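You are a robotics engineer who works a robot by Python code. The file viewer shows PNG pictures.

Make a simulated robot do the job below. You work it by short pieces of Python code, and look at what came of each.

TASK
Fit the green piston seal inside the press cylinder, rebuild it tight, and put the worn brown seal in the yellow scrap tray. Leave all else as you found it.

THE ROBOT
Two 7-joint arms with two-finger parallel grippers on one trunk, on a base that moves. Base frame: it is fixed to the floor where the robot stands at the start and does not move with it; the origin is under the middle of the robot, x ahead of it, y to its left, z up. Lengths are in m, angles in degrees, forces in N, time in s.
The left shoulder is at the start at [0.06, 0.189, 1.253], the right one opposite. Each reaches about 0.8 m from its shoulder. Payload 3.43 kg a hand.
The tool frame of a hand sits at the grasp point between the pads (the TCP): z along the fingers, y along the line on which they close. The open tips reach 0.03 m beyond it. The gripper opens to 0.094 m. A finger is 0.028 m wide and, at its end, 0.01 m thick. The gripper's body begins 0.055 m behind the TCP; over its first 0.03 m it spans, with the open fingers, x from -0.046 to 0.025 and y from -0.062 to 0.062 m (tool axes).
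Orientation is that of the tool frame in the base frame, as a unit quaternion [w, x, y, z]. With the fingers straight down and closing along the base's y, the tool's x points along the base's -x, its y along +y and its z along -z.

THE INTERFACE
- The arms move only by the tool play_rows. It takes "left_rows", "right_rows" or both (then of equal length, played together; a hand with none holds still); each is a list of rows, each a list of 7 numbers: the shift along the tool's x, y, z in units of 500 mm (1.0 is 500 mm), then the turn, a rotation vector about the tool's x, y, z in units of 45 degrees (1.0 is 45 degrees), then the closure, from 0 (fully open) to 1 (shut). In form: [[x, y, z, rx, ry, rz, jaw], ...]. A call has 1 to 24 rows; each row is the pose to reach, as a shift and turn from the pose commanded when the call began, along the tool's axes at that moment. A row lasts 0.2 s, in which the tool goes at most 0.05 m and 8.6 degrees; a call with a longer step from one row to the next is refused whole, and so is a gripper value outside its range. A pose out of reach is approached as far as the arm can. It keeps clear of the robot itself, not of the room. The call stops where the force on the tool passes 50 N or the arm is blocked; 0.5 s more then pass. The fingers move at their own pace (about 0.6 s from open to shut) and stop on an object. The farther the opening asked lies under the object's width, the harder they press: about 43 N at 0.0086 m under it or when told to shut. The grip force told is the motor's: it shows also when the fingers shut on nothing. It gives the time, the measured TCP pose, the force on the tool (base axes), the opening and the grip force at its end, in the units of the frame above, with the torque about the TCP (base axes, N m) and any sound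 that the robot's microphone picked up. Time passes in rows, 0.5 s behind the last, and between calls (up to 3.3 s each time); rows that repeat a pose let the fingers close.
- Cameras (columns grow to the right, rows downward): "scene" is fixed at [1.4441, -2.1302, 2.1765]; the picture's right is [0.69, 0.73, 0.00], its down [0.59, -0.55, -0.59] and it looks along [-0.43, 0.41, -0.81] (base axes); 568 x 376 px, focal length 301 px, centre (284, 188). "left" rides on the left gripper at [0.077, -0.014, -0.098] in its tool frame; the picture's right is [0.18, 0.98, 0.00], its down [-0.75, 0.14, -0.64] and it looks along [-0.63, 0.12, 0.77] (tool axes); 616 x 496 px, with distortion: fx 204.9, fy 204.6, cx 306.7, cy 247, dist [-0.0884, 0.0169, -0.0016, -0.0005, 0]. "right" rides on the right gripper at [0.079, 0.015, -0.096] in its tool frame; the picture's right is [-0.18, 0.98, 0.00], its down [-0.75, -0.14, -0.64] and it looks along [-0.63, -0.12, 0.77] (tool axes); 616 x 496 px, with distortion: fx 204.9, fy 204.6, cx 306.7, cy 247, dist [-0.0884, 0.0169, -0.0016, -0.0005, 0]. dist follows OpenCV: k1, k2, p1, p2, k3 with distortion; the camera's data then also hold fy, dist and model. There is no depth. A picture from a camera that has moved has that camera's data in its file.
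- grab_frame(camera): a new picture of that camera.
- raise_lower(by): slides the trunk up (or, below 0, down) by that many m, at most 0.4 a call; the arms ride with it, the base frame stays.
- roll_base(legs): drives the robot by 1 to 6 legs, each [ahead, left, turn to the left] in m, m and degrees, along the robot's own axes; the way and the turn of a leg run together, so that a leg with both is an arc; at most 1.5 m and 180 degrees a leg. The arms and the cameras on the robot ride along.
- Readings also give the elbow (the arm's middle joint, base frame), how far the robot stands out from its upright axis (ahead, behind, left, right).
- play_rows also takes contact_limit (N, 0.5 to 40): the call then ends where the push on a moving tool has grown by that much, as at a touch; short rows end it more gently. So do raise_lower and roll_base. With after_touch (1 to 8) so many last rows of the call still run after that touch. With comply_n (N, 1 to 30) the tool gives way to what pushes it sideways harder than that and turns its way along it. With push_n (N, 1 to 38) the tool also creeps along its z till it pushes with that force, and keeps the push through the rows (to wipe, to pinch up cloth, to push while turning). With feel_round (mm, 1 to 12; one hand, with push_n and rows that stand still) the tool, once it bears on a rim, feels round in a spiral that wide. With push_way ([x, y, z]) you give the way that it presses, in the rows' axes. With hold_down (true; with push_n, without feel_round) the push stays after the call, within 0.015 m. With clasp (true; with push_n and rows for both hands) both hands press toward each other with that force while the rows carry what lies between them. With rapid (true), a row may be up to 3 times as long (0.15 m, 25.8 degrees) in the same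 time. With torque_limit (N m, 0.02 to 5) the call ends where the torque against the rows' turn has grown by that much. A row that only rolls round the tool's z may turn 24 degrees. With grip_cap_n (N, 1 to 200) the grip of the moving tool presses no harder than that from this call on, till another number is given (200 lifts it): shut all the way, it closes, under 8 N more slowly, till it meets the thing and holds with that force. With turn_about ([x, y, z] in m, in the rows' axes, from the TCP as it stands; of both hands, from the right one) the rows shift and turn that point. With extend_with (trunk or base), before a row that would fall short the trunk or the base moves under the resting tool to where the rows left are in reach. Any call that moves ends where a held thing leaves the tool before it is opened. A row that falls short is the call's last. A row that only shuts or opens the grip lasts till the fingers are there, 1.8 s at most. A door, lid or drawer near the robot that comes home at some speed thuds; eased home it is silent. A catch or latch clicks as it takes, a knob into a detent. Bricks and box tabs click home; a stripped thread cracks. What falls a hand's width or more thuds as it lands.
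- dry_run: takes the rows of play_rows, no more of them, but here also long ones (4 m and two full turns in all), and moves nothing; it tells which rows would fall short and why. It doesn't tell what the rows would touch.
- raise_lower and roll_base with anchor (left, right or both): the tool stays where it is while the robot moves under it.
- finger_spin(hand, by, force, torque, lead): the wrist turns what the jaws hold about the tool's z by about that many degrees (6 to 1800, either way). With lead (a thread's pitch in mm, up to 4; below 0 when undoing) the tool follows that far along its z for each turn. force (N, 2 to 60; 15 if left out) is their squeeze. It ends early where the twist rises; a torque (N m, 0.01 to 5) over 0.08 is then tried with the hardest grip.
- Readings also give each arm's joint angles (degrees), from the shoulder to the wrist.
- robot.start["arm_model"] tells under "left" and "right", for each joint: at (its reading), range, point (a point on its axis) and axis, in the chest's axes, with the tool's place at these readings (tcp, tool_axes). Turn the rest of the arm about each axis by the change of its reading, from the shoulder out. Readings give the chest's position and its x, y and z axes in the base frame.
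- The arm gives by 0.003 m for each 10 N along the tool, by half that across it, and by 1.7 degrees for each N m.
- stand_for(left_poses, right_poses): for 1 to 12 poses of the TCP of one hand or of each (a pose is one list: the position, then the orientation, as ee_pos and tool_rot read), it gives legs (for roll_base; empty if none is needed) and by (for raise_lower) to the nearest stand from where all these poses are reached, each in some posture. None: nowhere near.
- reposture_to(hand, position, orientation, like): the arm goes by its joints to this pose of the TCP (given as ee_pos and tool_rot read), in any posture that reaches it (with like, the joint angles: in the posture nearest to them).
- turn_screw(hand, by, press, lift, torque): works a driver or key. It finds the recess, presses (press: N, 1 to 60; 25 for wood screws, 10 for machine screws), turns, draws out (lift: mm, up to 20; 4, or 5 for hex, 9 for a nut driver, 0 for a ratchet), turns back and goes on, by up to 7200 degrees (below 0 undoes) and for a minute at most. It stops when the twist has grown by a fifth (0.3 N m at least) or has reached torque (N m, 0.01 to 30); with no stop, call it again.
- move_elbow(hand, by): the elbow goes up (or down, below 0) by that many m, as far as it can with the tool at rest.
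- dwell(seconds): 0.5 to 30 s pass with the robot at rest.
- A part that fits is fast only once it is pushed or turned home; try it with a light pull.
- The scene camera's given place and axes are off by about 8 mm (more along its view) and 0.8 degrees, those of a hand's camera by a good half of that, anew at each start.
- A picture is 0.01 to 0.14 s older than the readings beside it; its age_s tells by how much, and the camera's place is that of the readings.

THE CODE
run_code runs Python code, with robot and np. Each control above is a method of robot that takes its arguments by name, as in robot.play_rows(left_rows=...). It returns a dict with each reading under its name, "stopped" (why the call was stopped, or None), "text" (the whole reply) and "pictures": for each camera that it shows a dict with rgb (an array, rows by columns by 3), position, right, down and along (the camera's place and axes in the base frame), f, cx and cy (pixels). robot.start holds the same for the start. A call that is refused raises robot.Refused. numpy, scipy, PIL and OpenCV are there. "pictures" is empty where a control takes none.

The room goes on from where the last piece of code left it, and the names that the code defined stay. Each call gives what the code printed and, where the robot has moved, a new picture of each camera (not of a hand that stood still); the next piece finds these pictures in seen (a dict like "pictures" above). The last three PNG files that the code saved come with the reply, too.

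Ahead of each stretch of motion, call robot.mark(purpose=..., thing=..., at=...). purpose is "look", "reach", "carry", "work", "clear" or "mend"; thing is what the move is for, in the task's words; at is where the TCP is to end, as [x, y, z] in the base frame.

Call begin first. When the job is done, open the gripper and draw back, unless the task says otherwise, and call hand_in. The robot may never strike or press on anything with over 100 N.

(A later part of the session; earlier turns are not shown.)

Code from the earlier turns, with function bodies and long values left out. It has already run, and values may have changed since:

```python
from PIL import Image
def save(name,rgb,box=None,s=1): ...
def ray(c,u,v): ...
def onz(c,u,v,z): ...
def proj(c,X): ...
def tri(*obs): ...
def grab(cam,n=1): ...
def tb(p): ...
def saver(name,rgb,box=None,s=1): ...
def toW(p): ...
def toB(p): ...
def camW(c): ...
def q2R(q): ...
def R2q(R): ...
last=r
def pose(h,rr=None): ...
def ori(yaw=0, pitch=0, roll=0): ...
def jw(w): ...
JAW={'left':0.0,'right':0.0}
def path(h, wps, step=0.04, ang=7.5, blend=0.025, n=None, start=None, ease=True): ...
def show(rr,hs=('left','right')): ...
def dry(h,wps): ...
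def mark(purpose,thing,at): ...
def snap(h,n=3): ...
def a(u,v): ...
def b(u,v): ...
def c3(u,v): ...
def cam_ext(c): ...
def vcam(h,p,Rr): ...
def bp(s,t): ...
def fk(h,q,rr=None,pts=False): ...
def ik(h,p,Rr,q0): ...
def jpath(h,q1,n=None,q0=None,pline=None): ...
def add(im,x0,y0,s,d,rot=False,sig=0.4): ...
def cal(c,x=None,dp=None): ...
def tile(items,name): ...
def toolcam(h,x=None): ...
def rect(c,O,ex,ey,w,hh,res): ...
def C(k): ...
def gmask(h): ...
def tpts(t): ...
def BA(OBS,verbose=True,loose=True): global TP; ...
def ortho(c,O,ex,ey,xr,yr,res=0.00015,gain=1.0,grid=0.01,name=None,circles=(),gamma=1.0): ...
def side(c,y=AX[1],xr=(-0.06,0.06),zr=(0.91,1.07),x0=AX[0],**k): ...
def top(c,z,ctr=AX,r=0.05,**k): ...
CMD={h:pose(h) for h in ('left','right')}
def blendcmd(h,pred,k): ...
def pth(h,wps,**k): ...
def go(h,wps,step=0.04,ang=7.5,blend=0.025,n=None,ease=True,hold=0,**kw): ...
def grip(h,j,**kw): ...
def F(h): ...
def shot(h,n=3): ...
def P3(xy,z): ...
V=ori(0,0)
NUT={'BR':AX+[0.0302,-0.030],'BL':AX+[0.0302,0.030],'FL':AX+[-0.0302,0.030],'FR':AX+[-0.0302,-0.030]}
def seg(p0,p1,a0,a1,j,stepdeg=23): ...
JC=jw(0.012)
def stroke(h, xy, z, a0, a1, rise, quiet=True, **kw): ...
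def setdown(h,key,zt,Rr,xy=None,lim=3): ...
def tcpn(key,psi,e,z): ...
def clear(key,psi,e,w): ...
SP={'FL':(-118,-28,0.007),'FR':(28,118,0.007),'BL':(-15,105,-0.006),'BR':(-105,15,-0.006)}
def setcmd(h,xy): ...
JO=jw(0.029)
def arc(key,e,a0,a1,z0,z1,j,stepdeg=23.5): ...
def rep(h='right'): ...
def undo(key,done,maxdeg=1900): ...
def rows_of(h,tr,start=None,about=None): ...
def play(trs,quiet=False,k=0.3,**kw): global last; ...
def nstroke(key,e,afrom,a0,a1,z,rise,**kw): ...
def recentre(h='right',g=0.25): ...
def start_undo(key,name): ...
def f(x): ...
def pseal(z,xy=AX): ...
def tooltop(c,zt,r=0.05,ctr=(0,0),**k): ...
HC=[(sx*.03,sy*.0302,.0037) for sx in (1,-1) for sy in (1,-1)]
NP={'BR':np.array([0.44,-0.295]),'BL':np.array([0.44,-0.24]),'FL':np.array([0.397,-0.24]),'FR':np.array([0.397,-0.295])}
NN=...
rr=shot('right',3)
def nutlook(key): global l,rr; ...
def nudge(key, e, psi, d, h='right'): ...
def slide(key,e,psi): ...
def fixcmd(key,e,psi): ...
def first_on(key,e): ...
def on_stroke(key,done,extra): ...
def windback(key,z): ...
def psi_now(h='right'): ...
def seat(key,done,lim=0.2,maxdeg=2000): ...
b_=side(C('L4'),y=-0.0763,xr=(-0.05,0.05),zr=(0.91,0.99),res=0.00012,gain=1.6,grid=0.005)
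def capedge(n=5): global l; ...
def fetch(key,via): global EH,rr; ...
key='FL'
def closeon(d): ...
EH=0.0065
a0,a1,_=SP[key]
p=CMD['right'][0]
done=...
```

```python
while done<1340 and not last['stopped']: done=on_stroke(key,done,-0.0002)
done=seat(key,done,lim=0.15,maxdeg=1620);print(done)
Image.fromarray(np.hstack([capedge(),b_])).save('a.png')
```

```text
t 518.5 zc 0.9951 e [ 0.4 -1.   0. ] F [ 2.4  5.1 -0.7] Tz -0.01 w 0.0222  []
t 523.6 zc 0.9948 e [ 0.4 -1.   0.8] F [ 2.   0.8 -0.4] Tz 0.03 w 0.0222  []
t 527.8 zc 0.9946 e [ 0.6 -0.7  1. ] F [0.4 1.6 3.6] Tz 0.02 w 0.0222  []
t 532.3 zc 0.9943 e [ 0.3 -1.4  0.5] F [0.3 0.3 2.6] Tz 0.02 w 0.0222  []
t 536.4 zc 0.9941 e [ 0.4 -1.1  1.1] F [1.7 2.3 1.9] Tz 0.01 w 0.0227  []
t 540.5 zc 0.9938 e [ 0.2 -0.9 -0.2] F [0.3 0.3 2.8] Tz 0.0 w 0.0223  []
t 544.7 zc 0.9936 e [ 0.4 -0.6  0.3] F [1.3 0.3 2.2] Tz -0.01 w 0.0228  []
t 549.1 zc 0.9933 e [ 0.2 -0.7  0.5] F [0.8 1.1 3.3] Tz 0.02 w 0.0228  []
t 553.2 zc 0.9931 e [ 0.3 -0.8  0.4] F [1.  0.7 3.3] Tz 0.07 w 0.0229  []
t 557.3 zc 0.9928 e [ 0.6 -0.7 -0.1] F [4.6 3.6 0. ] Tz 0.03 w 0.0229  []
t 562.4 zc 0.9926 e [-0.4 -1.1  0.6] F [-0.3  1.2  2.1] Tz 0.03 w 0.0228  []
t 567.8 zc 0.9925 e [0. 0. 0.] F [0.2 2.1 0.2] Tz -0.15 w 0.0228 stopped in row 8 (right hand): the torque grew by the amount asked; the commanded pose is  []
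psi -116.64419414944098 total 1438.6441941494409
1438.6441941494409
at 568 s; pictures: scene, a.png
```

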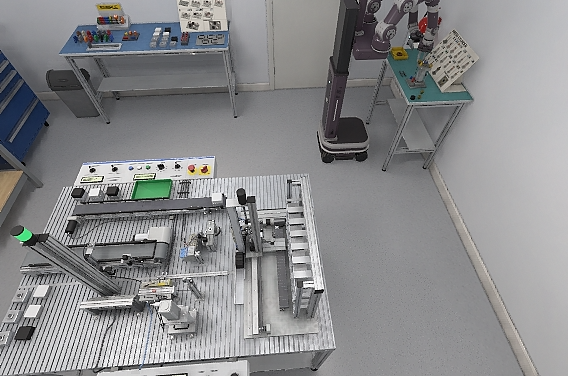

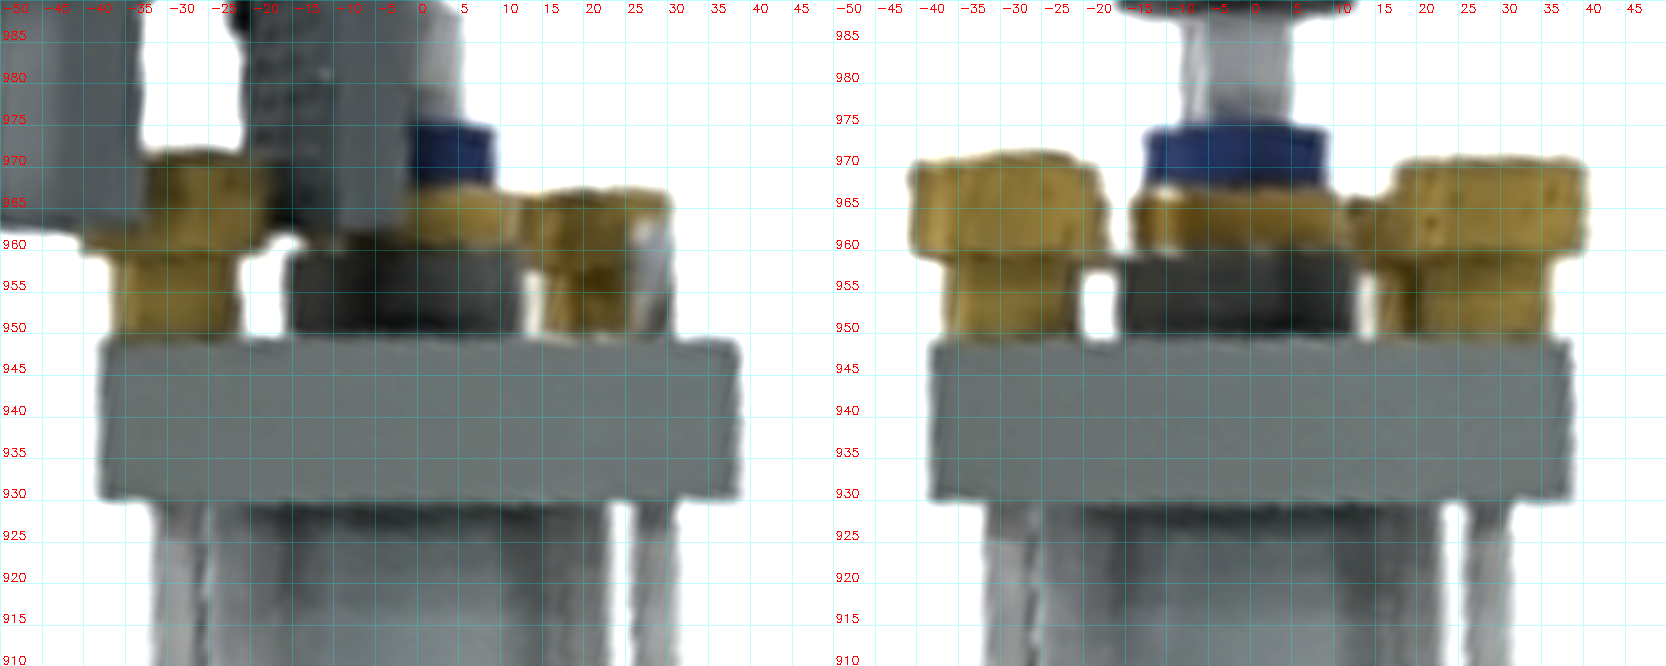

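```python
ps=psi_now();CMD['right']=(tcpn(key,ps,SP[key][2],CMD['right'][0][2]),ori(ps))
mark('clear',NN['FL'],P3(NUT['FL'],1.05))
key='FR';fetch(key,[([0.395,-0.2,1.047],ori(-60)),([0.39,-0.28,1.0],ori(-25))])
```

```text
right err mm [ 3.1 -0.6  1.1] deg [ 0.1  -0.05  0.  ]
t 573.2 stopped: None
right p [ 0.3931 -0.2956  0.8436] z [ 0.0008  0.0018 -1.    ] y [-0.      1.      0.0018] F [-0.3  0.7  0. ] T [0.   0.   0.01] w 0.0344 gf 0.0 q [17.8, 48.7, 42.9, 80.6, 1.0, 7.7, -18.9]
  >> right joints allow a turn about the tool's z of: [190.0, -150.0]
at 573 s; pictures: scene, right, b.png
```

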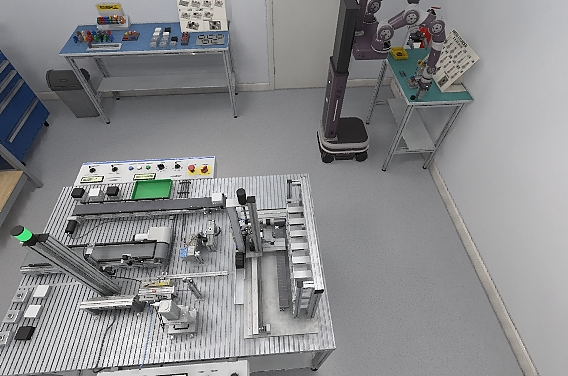

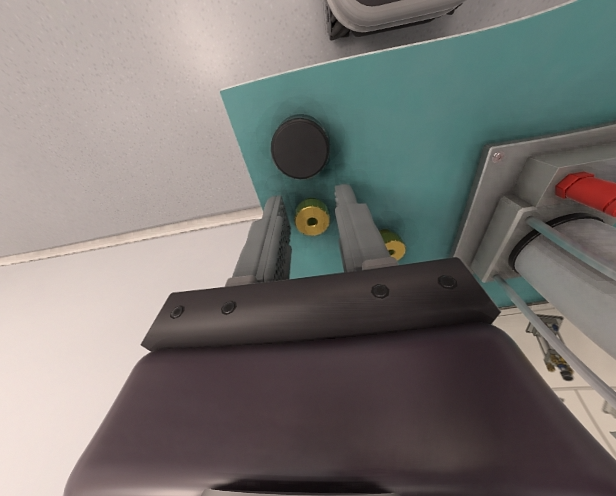

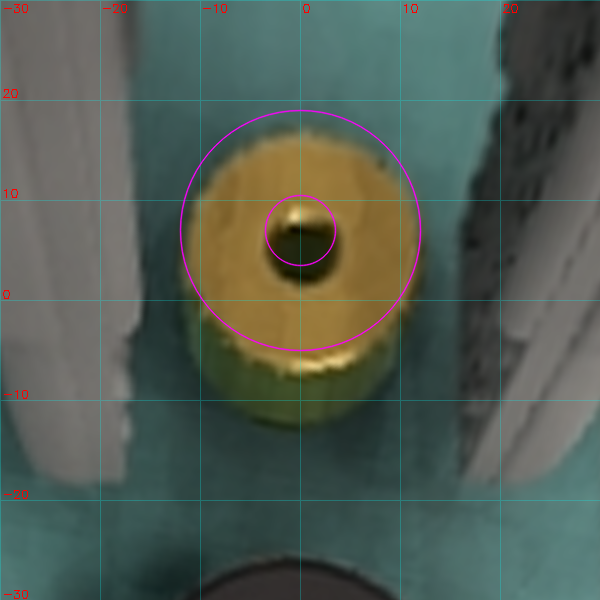

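```python
closeon([-0.0008,-0.0002]);EH=0.0065;a0,a1,_=SP[key]
mark('carry',NN[key],tcpn(key,a1,EH,0.996))
p=CMD['right'][0]
go('right',[(P3(p,0.89),ori(8)),([0.40,-0.25,1.025],ori(75)),(tcpn(key,a1,EH,1.034),ori(a1)),(tcpn(key,a1,EH,1.019),ori(a1))],blend=0.03,k=0.3,step=0.035,ang=8)
nutlook(key);top(rr,0.9495,name='b.png',res=0.00012,circles=HC);
```

```text
t 574.0 zc 0.8428 e [2.1 0.8 1.4] F [-0.6 -0.  -0.1] Tz 0.02 w 0.0222  []
right err mm [ 2.3  1.5 -1.4] deg [-0.25 -0.03  0.17]
t 577.9 stopped: None
right p [ 0.4217 -0.1496  1.0176] z [ 0.0006 -0.0044 -1.    ] y [-0.8816 -0.472   0.0016] F [ 0.3  0.5 -1. ] T [-0.   -0.04  0.01] w 0.0222 gf 43.3 q [-6.3, 22.4, 34.4, 97.3, -0.9, 25.9, -111.1]
  >> right joints allow a turn about the tool's z of: [280.0, -60.0]
at 578 s; pictures: scene, right, a.png, b.png
```

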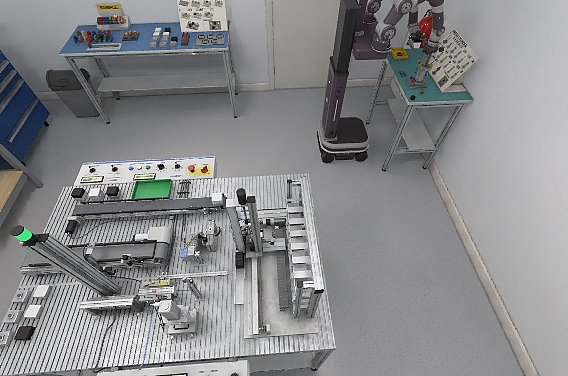

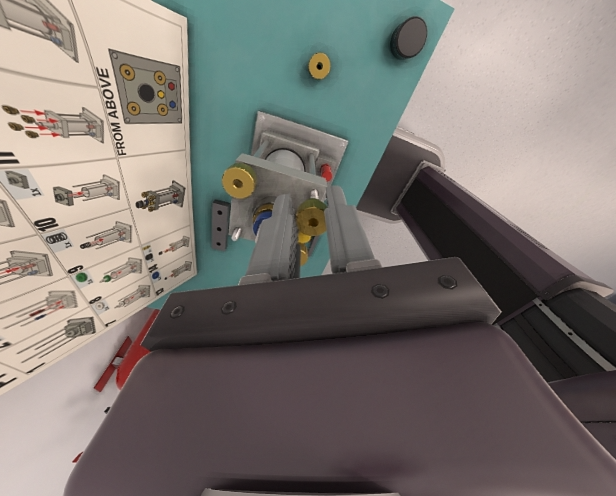

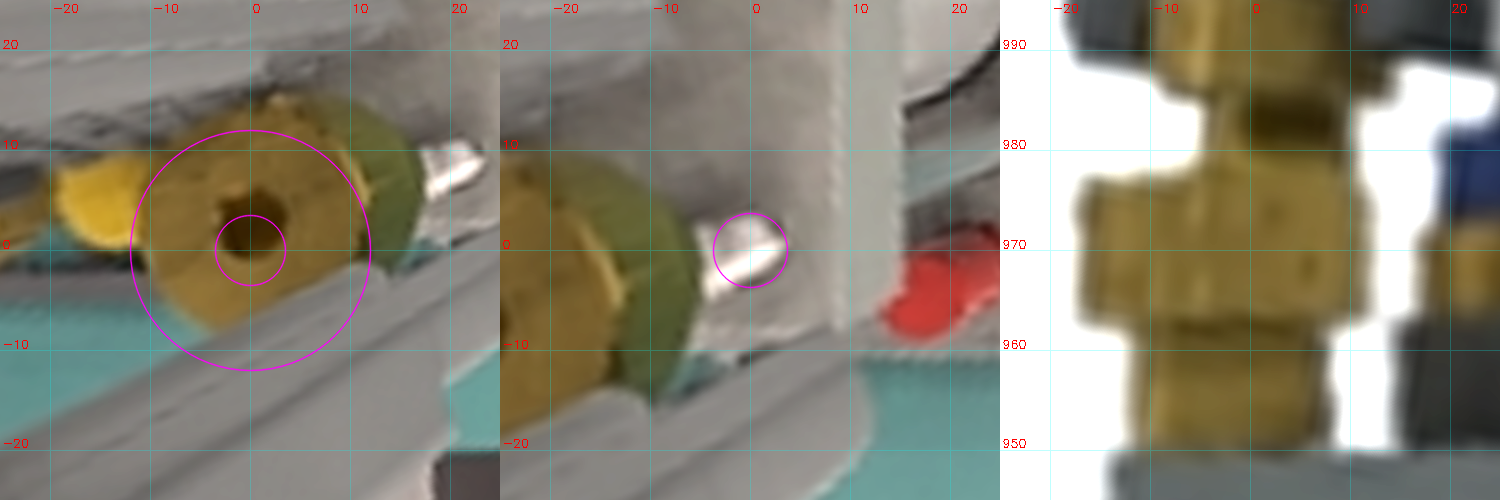

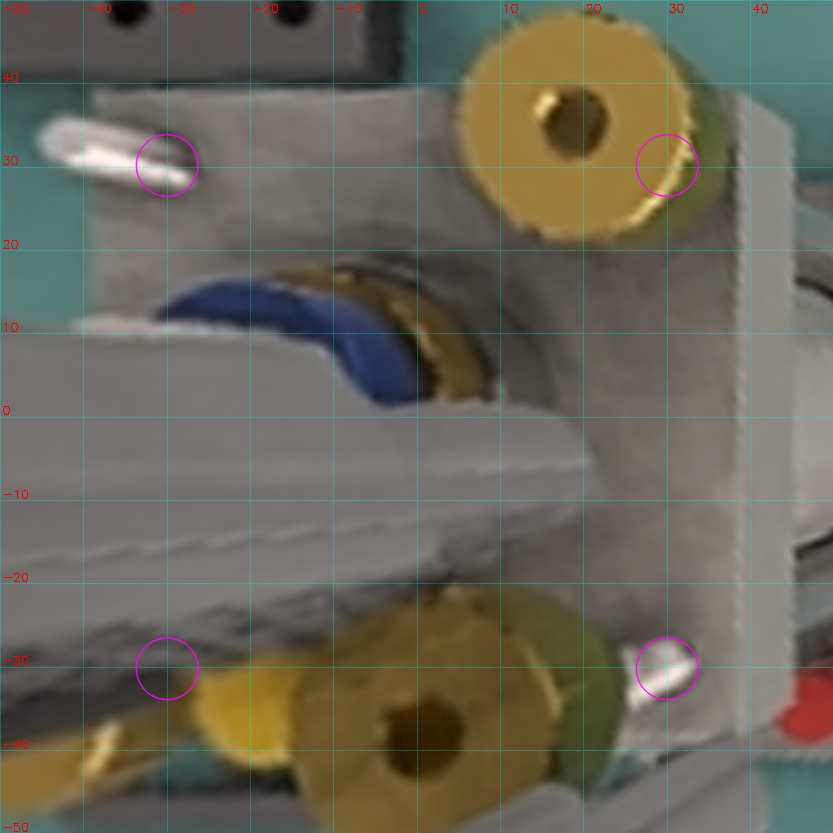

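```python
nudge(key,EH,a1,[-0.0018,-0.0008]);slide(key,EH,a1)
if pose('right')[0][2]<1.0005:
    first_on(key,EH);done=90
    while done<360 and not last['stopped']: done=on_stroke(key,done,-0.0007)
nutlook(key)
```

```text
t 579.8 zc 1.0083 e [0. 0. 0.] F [ 0.8  0.1 -0.1] Tz 0.0 w 0.0222 stopped in row 7 (right hand): the force on the tool changed by as much as was asked; the  []
[ 0.4176 -0.151   1.0083]
at 580 s; pictures: scene, right, a.png
```

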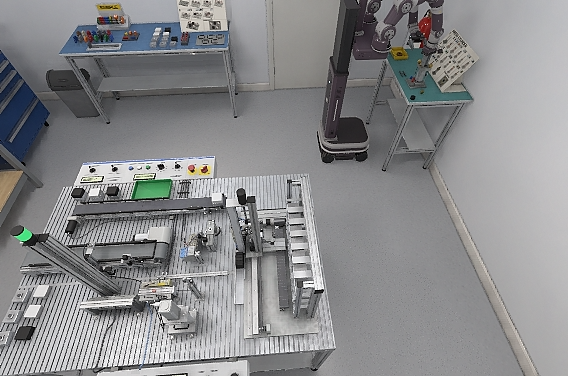

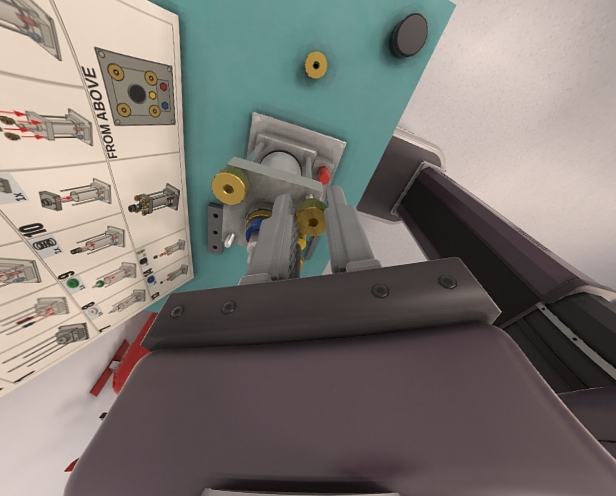

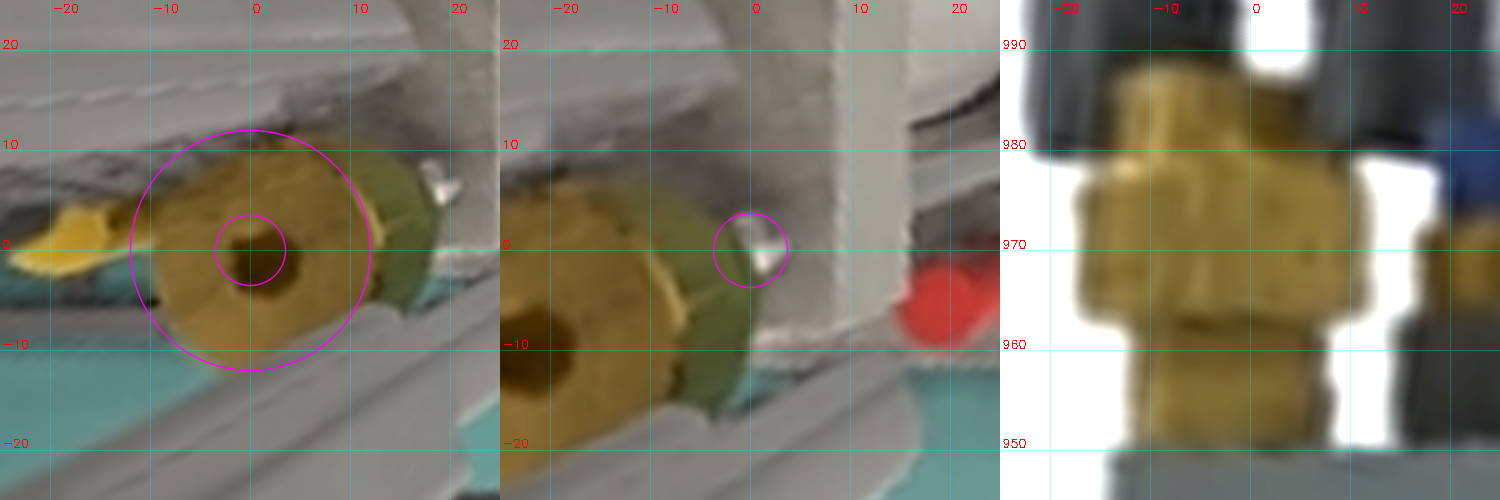

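```python
mark('mend',NN[key],tcpn(key,a1,EH,0.997))
nudge(key,EH,a1,[0.0015,0.0002]);CMD['right']=(CMD['right'][0],ori(a1));z=CMD['right'][0][2]
go('right',[(tcpn(key,a1,EH,z+0.002),ori(a1))],n=1,ease=False,k=0.0,quiet=True);rep()
nutlook(key)
```

```text
t 580.8 zc 1.0103 e [-1.8 -1.4 -0.3] F [-0.5  0.1 -0.1] Tz -0.01 w 0.0222  []
at 581 s; pictures: scene, a.png
```

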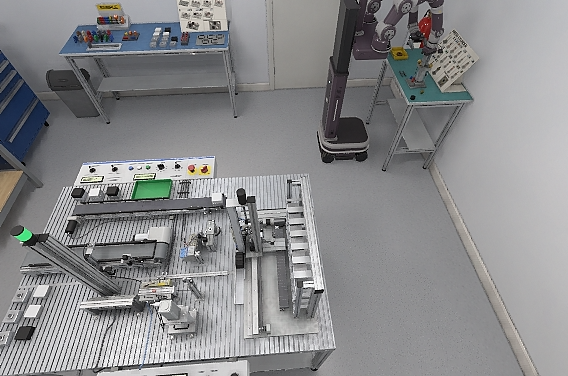

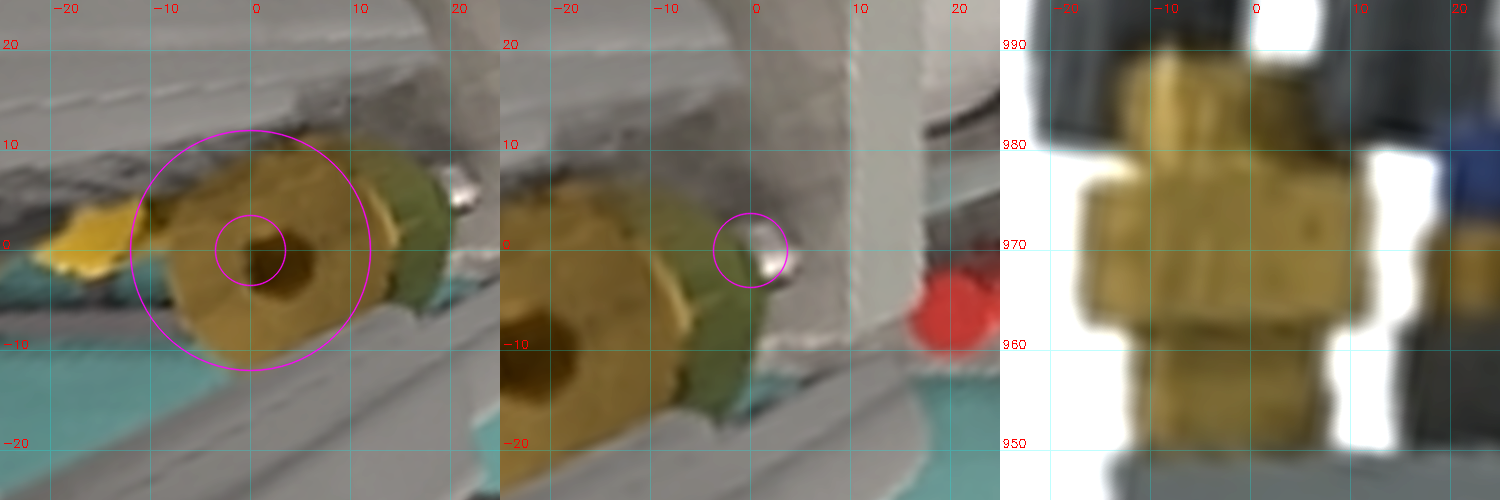

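```python
nudge(key,EH,a1,[0.0009,0.0003]);z=CMD['right'][0][2]
go('right',[(tcpn(key,a1,EH,z-0.0003),ori(a1)),(tcpn(key,a1,EH,0.992),ori(a1))],step=0.002,blend=0,ease=False,k=0.0,contact_limit=4,quiet=True);rep();print(pose('right')[0])
nutlook(key)
```

```text
t 582.2 zc 1.0072 e [0. 0. 0.] F [2.2 0.  0.3] Tz -0.03 w 0.0222 stopped in row 4 (right hand): the force on the tool changed by as much as was asked; the  []
[ 0.4203 -0.1515  1.0072]
at 582 s; pictures: scene, a.png
```

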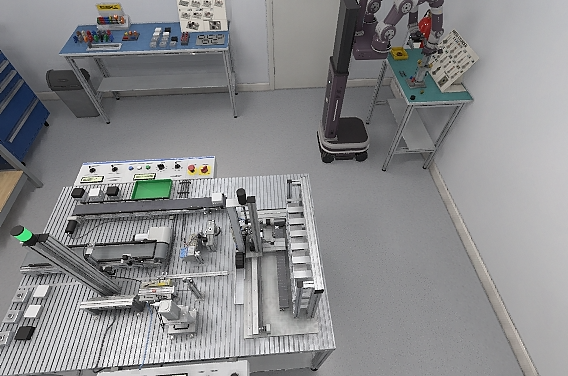

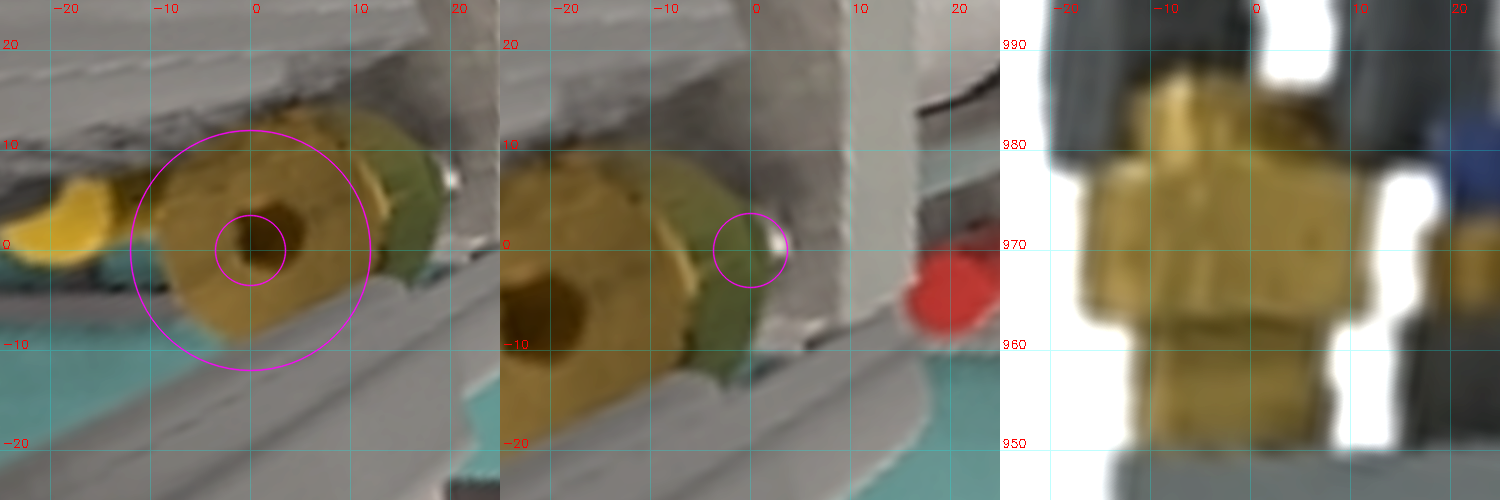

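```python
nudge(key,EH,a1,[0.0004,0.0]);CMD['right']=(CMD['right'][0],ori(a1));z=CMD['right'][0][2]
go('right',[(tcpn(key,a1,EH,z-0.0005),ori(a1)),(tcpn(key,a1,EH,0.993),ori(a1))],step=0.002,blend=0,ease=False,k=0.0,contact_limit=8,quiet=True);rep();print(pose('right')[0])
nutlook(key)
```

```text
t 584.3 zc 0.9982 e [0. 0. 0.] F [ 1.3 -1.   0.3] Tz 0.0 w 0.0222 stopped in row 8 (right hand): the force on the tool changed by as much as was asked; the  []
[ 0.4206 -0.1519  0.9982]
at 584 s; pictures: scene, right, a.png
```

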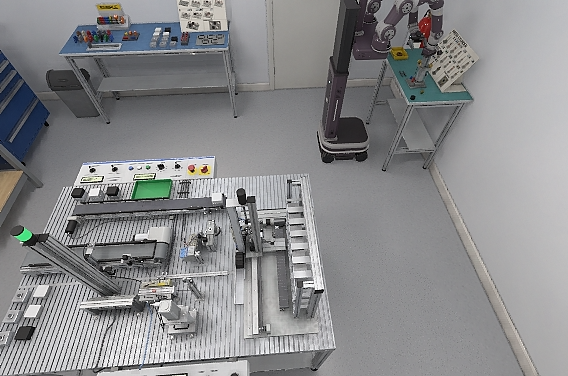

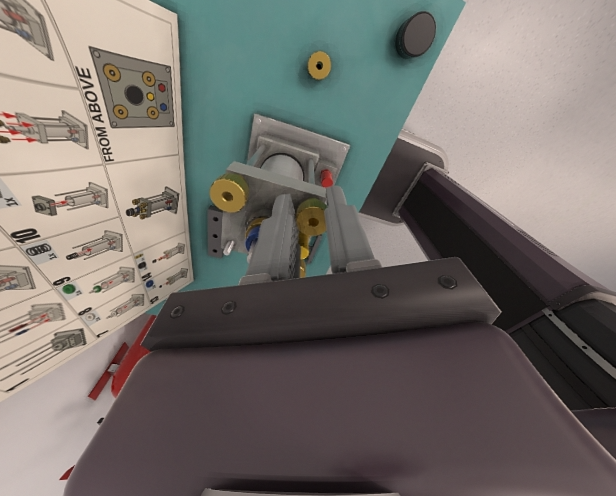

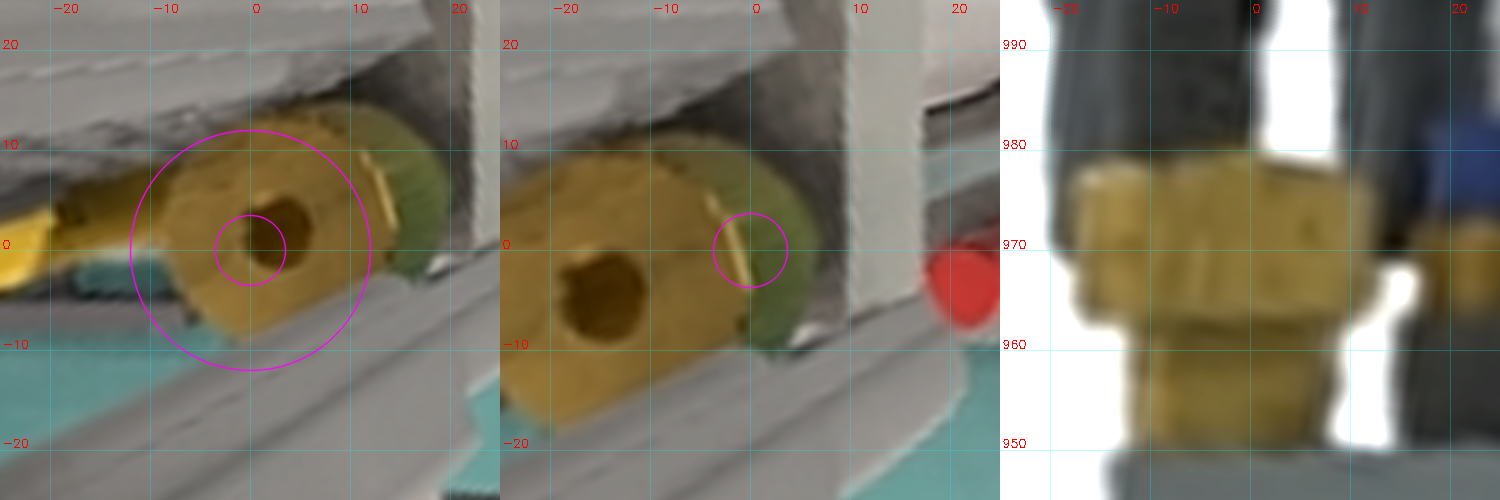

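```python
first_on(key,EH);done=90
while done<360 and not last['stopped']: done=on_stroke(key,done,-0.0007)
while done<1250 and not last['stopped']: done=on_stroke(key,done,-0.0002)
done=seat(key,done,lim=0.15,maxdeg=1900);print(done)
Image.fromarray(np.hstack([capedge(),b_])).save('a.png')
```

```text
t 586.4 zc 0.9965 e [1.2 0.1 0.5] F [0.1 1.9 2.3] Tz 0.06 w 0.0222  []
t 590.6 zc 0.9953 e [ 2.1 -0.   0.8] F [ 2.9 -2.   1.7] Tz 0.01 w 0.0221  []
t 594.9 zc 0.9951 e [ 2.1 -0.   0.5] F [ 0.2 -0.4  2.5] Tz 0.0 w 0.0221  []
t 599.0 zc 0.9948 e [ 2.4 -0.7 -1.6] F [1.1 0.3 2.5] Tz -0.01 w 0.0221  []
t 603.1 zc 0.9951 e [ 2.3 -0.8 -1.8] F [-0.6 -1.5  0.5] Tz 0.0 w 0.0221  []
t 607.2 zc 0.9948 e [ 2.5 -0.7 -2. ] F [-0.4  1.5  0. ] Tz 0.0 w 0.0221  []
t 611.5 zc 0.9946 e [1.3 0.8 1.6] F [ 0.1 -0.4  1.6] Tz -0.03 w 0.0221  []
t 615.7 zc 0.9943 e [ 1.1 -0.9  0.4] F [ 0.3  0.5 -0.4] Tz 0.04 w 0.0222  []
t 619.8 zc 0.9941 e [ 1.2 -0.7  0.1] F [1.3 2.2 1.3] Tz 0.01 w 0.0222  []
t 623.9 zc 0.9938 e [ 1.4  0.3 -0.1] F [ 1.  -0.2  2.7] Tz -0.06 w 0.0222  []
t 628.0 zc 0.9936 e [1.5 0.2 0.1] F [-1.   1.1  2.9] Tz 0.02 w 0.0222  []
t 632.6 zc 0.9933 e [1.  0.1 0.4] F [ 0.7 -0.6  2.5] Tz -0.02 w 0.0222  []
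t 636.7 zc 0.9931 e [1.5 0.4 0.2] F [ 0.3 -1.   3.4] Tz 0.02 w 0.0222  []
t 640.8 zc 0.9928 e [ 0.7  1.5 -0.7] F [0.4 2.4 0.2] Tz -0.02 w 0.0222  []
t 645.4 zc 0.9927 e [ 0.6 -0.1 -0.4] F [ 4.3 -1.7  1.1] Tz 0.01 w 0.0222  []
t 650.5 zc 0.9925 e [ 2.3  0.2 -0.4] F [ 1.1  0.4 -1. ] Tz 0.1 w 0.0222  []
t 654.5 zc 0.9922 e [0. 0. 0.] F [ 1.2 -1.1  0.2] Tz -0.07 w 0.0222 stopped in row 3 (right hand): the torque grew by the amount asked; the commanded pose is  []
psi 106.78328753142779 total 1451.2167124685723
1451.2167124685723
at 654 s; pictures: scene, right, a.png
```

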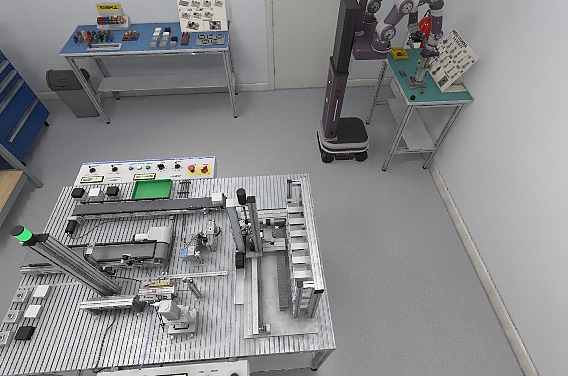

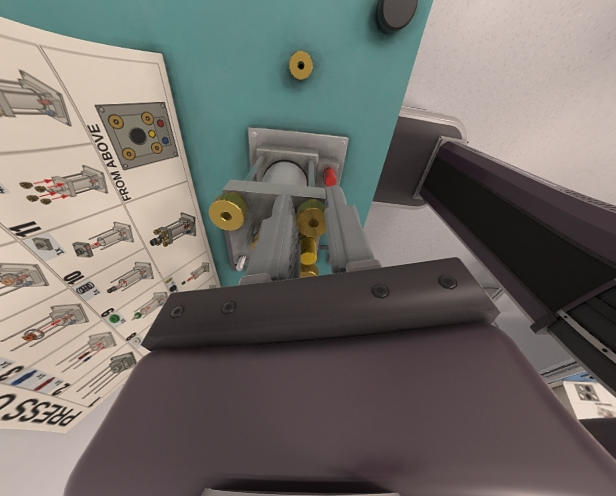

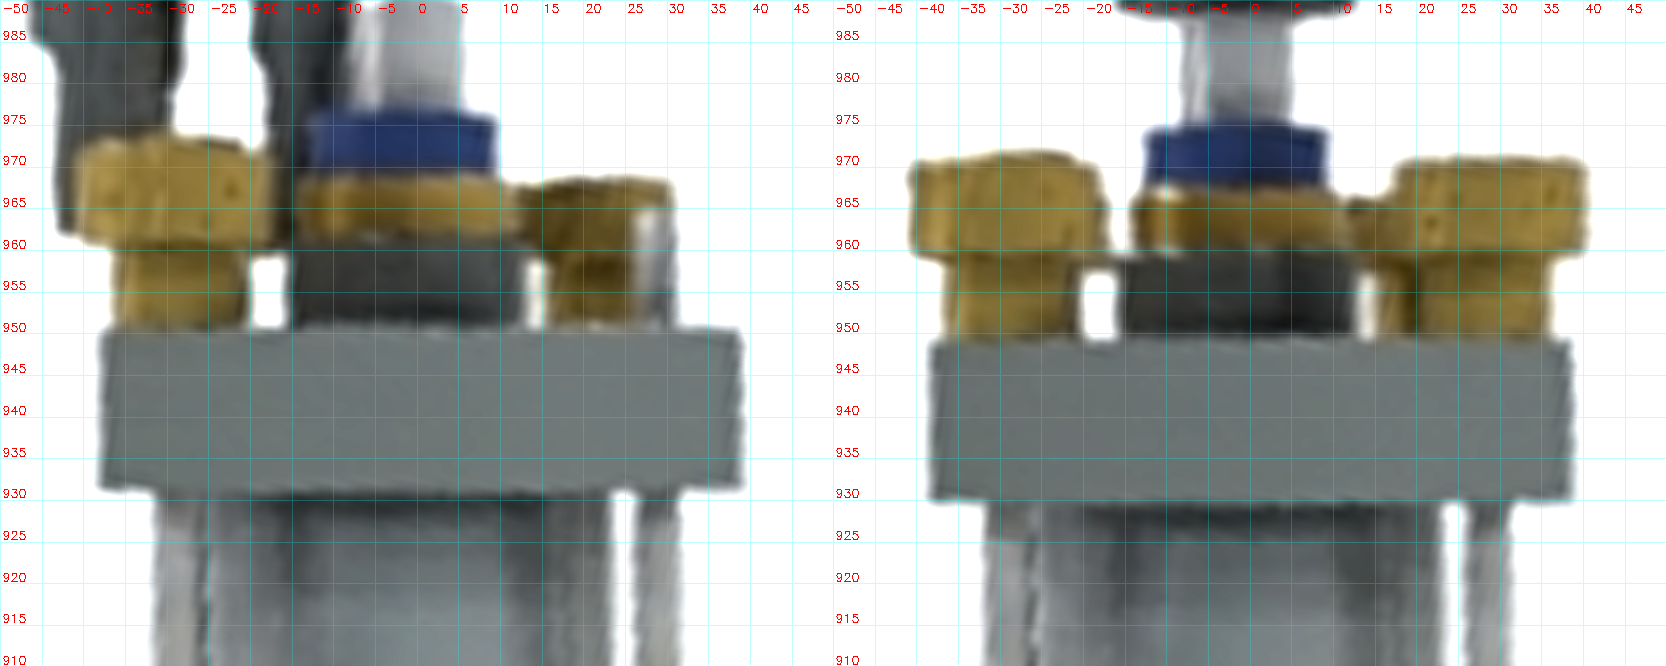

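```python
ps=psi_now();CMD['right']=(tcpn(key,ps,SP[key][2],CMD['right'][0][2]),ori(ps))
mark('clear',NN['FR'],P3(NUT['FR'],1.02))
key='BL';fetch(key,[([0.432,-0.245,1.018],ori(60))])
```

```text
right err mm [ 0.5 -1.3  0.5] deg [-0.1   0.05  0.26]
t 658.8 stopped: None
right p [ 0.4465 -0.2413  0.843 ] z [-0.0008 -0.0018 -1.    ] y [-0.0045  1.     -0.0018] F [-0.1  0.4 -0.2] T [ 0.02  0.02 -0.04] w 0.0335 gf 0.2 q [7.7, 54.3, 36.9, 74.3, 0.0, 14.4, -8.0]
  >> right joints allow a turn about the tool's z of: [180.0, -160.0]
at 659 s; pictures: scene, right, b.png
```

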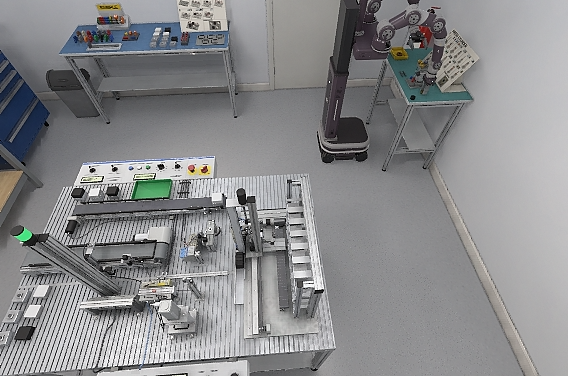

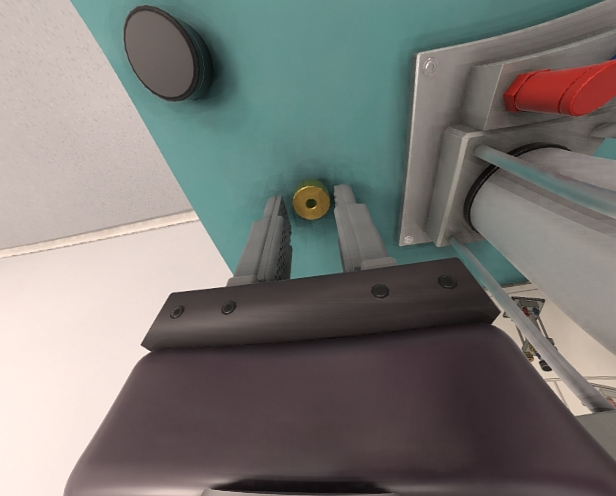

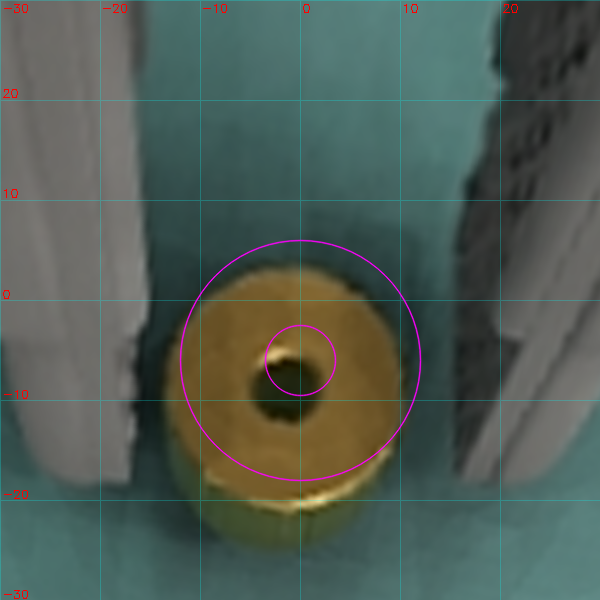

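```python
closeon([-0.002,0.0014]);EH=-0.006;a0,a1,_=SP[key]
rr=shot('right',3);tooltop(rr,0.021,r=0.03,res=0.0001,circles=[(0,EH,0.012),(0,EH,0.0035)],name='c.png')
mark('carry',NN[key],tcpn(key,a1,EH,0.996))
p=CMD['right'][0]
go('right',[(P3(p,0.90),ori(3)),([0.465,-0.235,1.05],ori(50)),(tcpn(key,a1,EH,1.052),ori(a1)),(tcpn(key,a1,EH,1.016),ori(a1))],blend=0.025,k=0.3,step=0.035,ang=8)
nutlook(key);top(rr,0.9495,name='b.png',res=0.00012,circles=HC);
```

```text
t 659.7 zc 0.8427 e [ 1.8 -1.4 -0.3] F [ 0.1 -0.9 -0.1] Tz 0.0 w 0.0221  []
right err mm [ 1.1  0.8 -1.4] deg [-0.06  0.36  0.03]
t 663.5 stopped: None
right p [ 0.4763 -0.0787  1.0146] z [-0.0062 -0.001  -1.    ] y [-0.9658 -0.2593  0.0063] F [ 0.2  0.4 -0.3] T [ 0.03 -0.02  0.01] w 0.0221 gf 42.6 q [-14.8, 33.8, 28.6, 82.4, 0.0, 35.3, -90.1]
  >> right joints allow a turn about the tool's z of: [260.0, -80.0]
at 663 s; pictures: scene, right, c.png, a.png, b.png
```

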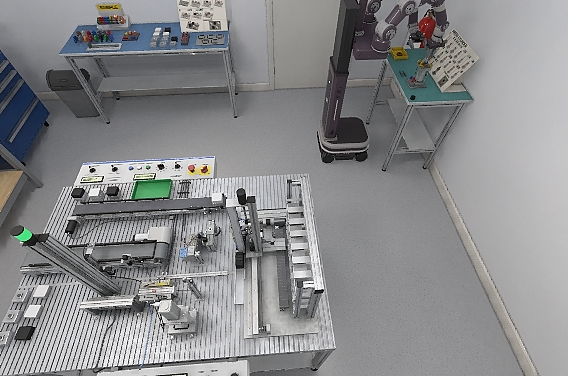

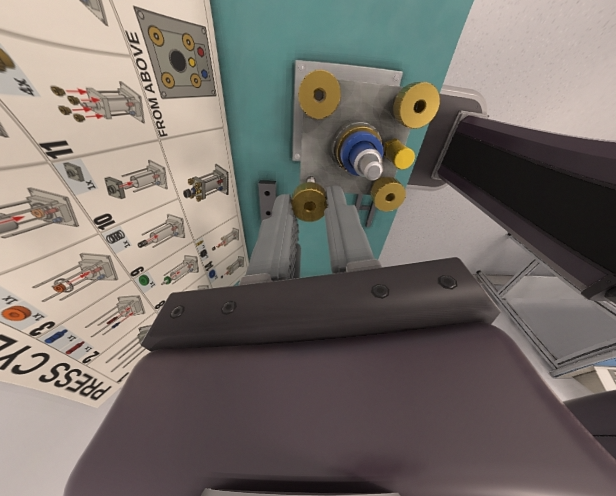

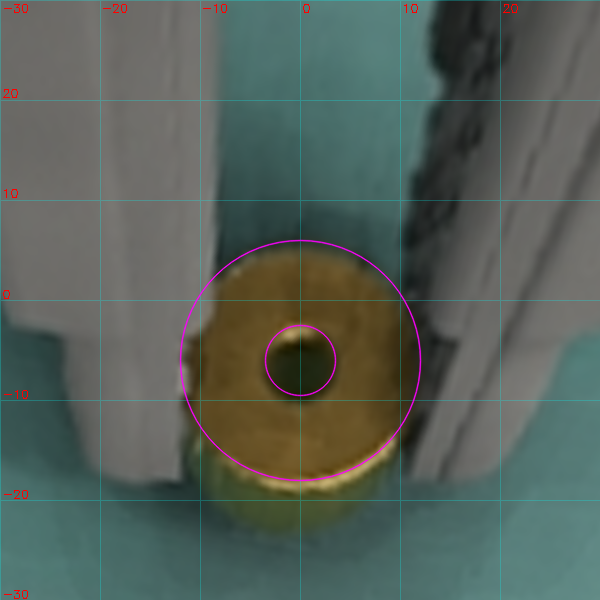

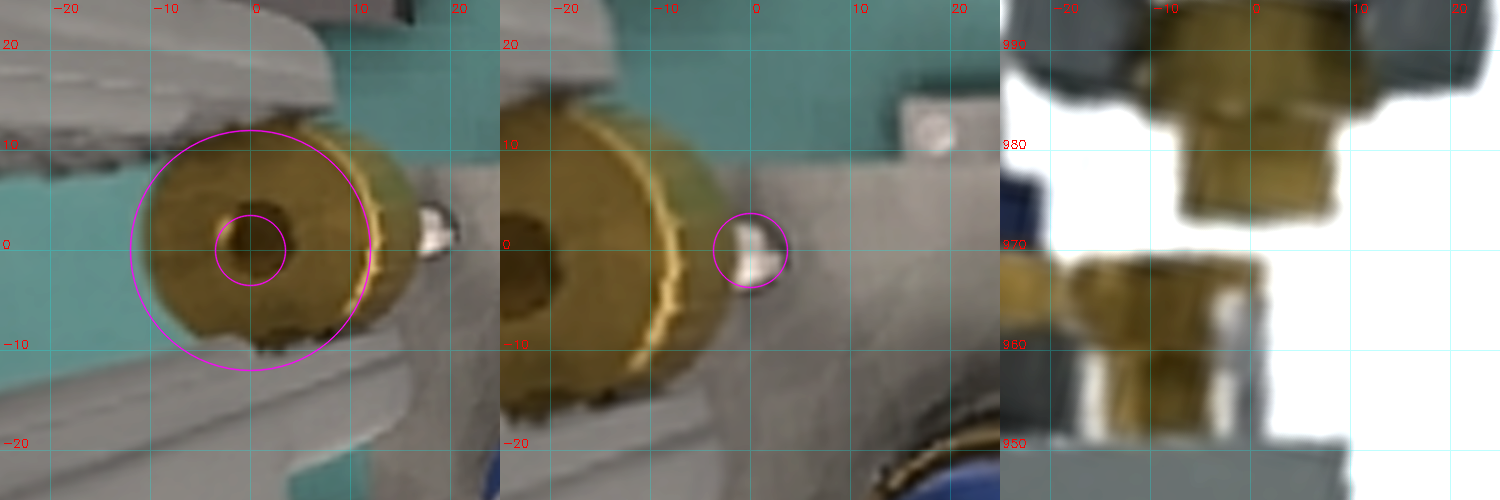

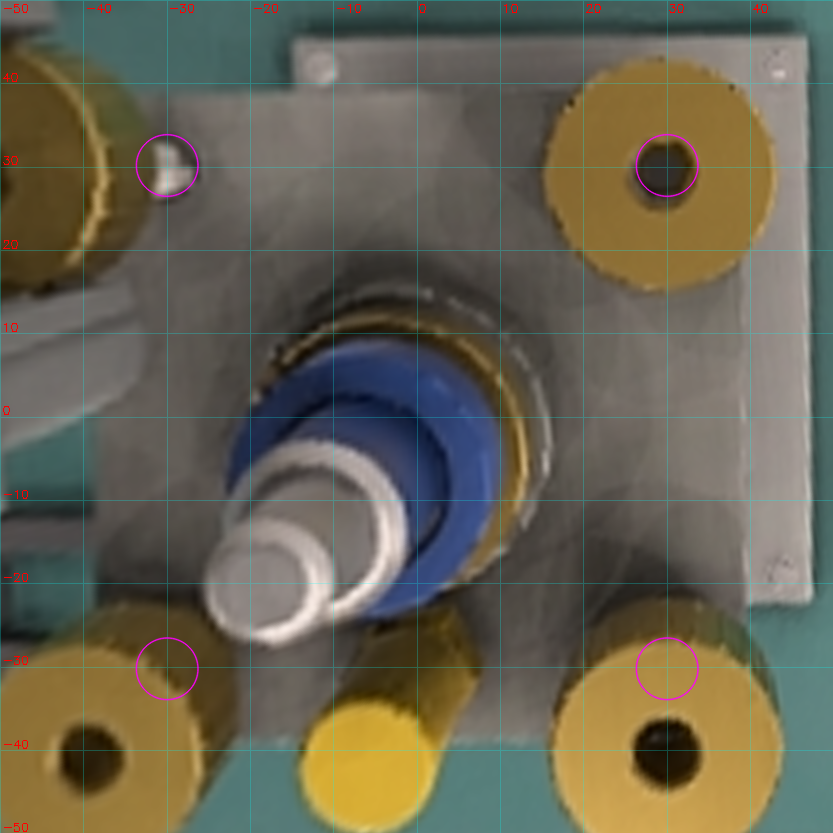

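```python
nudge(key,EH,a1,[-0.0012,-0.0002]);z=CMD['right'][0][2]
go('right',[(tcpn(key,a1,EH,z-0.003),ori(a1)),(tcpn(key,a1,EH,0.992),ori(a1))],step=0.0025,blend=0,ease=False,k=0.0,contact_limit=6,quiet=True);rep();print(pose('right')[0],tcpn(key,a1,EH,0))
nutlook(key)
```

```text
t 666.2 zc 0.9956 e [0. 0. 0.] F [-0.5  1.3  0.1] Tz -0.03 w 0.0221 stopped in row 10 (right hand): the force on the tool changed by as much as was asked; the []
[ 0.4764 -0.079   0.9956] [ 0.4751 -0.0795  0.    ]
at 666 s; pictures: scene, right, a.png
```

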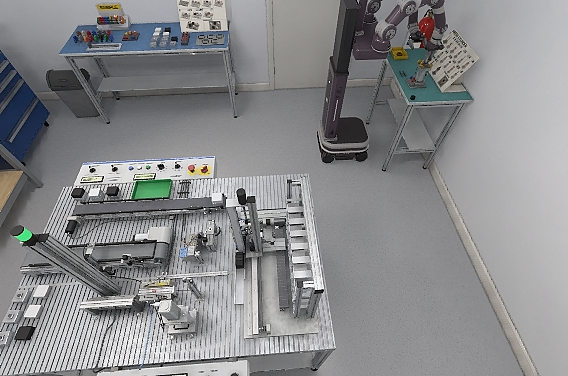

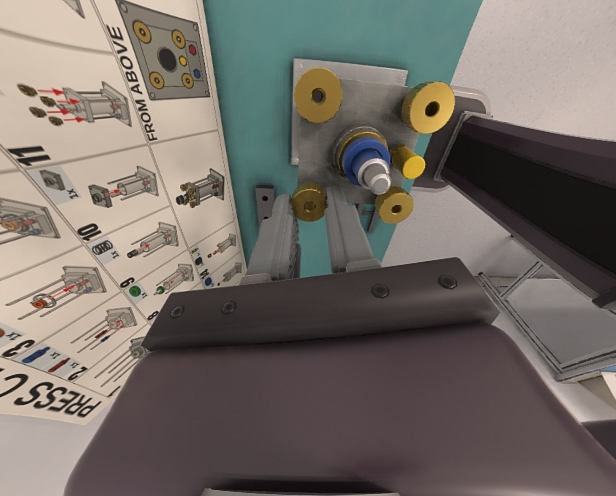

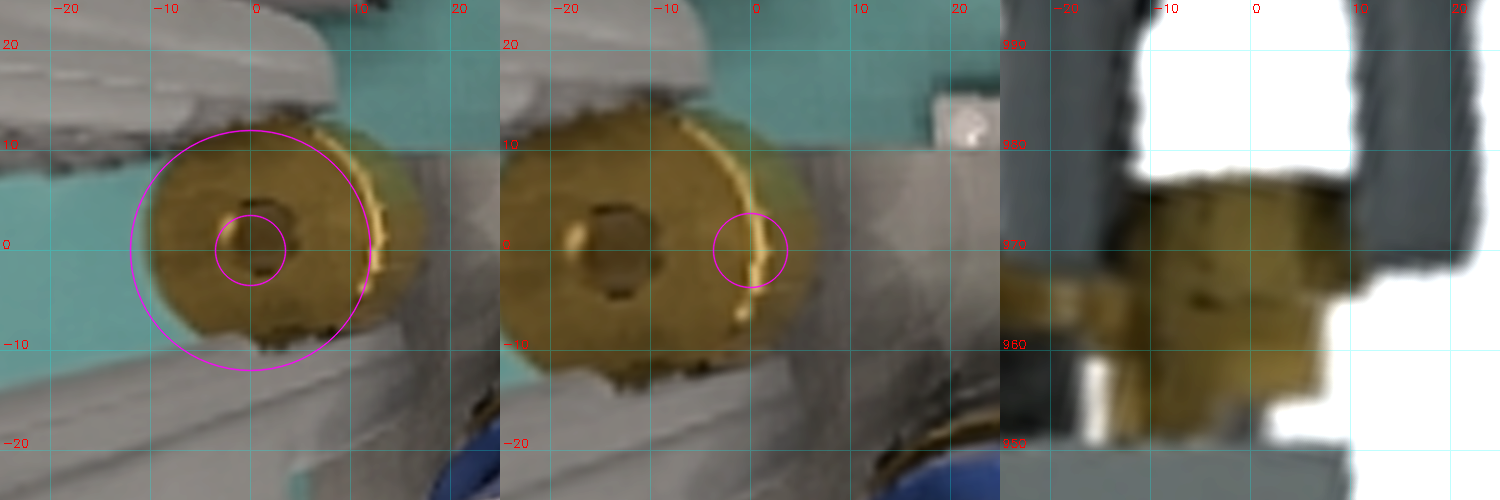

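```python
MODES=[(18.1,False),(15.1,False)]
first_on(key,EH);done=120
while done<480 and not last['stopped']: done=on_stroke(key,done,-0.0007)
while done<1300 and not last['stopped']: done=on_stroke(key,done,-0.0002)
done=seat(key,done,lim=0.15,maxdeg=1900);print(done)
Image.fromarray(np.hstack([capedge(),b_])).save('a.png')
```

```text
t 669.0 zc 0.9939 e [ 1.3 -0.6  2.7] F [ 1.  -1.5  4.3] Tz 0.03 w 0.0221  []
t 673.7 zc 0.9951 e [ 0.9 -0.4  1.4] F [-3.9  0.5  2.7] Tz 0.07 w 0.0221  []
t 678.2 zc 0.9948 e [-0.2  0.5  0.4] F [-3.7 -1.   3.2] Tz 0.03 w 0.0221  []
t 683.4 zc 0.9945 e [0.3 0.3 0.4] F [0.8 0.6 2.8] Tz -0.01 w 0.0221  []
t 687.9 zc 0.9946 e [0.8 1.2 3. ] F [ 2.2 -0.3  2. ] Tz 0.02 w 0.0221  []
t 692.5 zc 0.9943 e [-1.3 -0.2  0.1] F [-3.3  1.6  0.7] Tz 0.07 w 0.0221  []
t 697.9 zc 0.9940 e [ 0.4 -0.3  0.7] F [ 0.1 -0.2 -0.7] Tz 0.01 w 0.0221  []
t 702.5 zc 0.9936 e [ 0.3 -0.4  1.2] F [ 1.7 -0.5  3.2] Tz 0.05 w 0.0221  []
t 707.0 zc 0.9933 e [ 0.5  0.2 -0.3] F [ 0.5 -0.5 -0.1] Tz -0.03 w 0.0221  []
t 711.5 zc 0.9930 e [ 0.1  0.3 -0.1] F [-0.6  0.8  0.8] Tz 0.01 w 0.0221  []
t 716.1 zc 0.9926 e [-0.   0.3  0.1] F [-0.2  1.   0.3] Tz 0.03 w 0.0221  []
t 721.9 zc 0.9930 e [0. 0. 0.] F [-0.7 -1.3 -0.6] Tz -0.05 w 0.0221 stopped in row 11 (right hand): the torque grew by the amount asked; the commanded pose is []
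psi -15.096093291481166 total 1440.096093291481
1440.096093291481
at 722 s; pictures: scene, right, a.png
```

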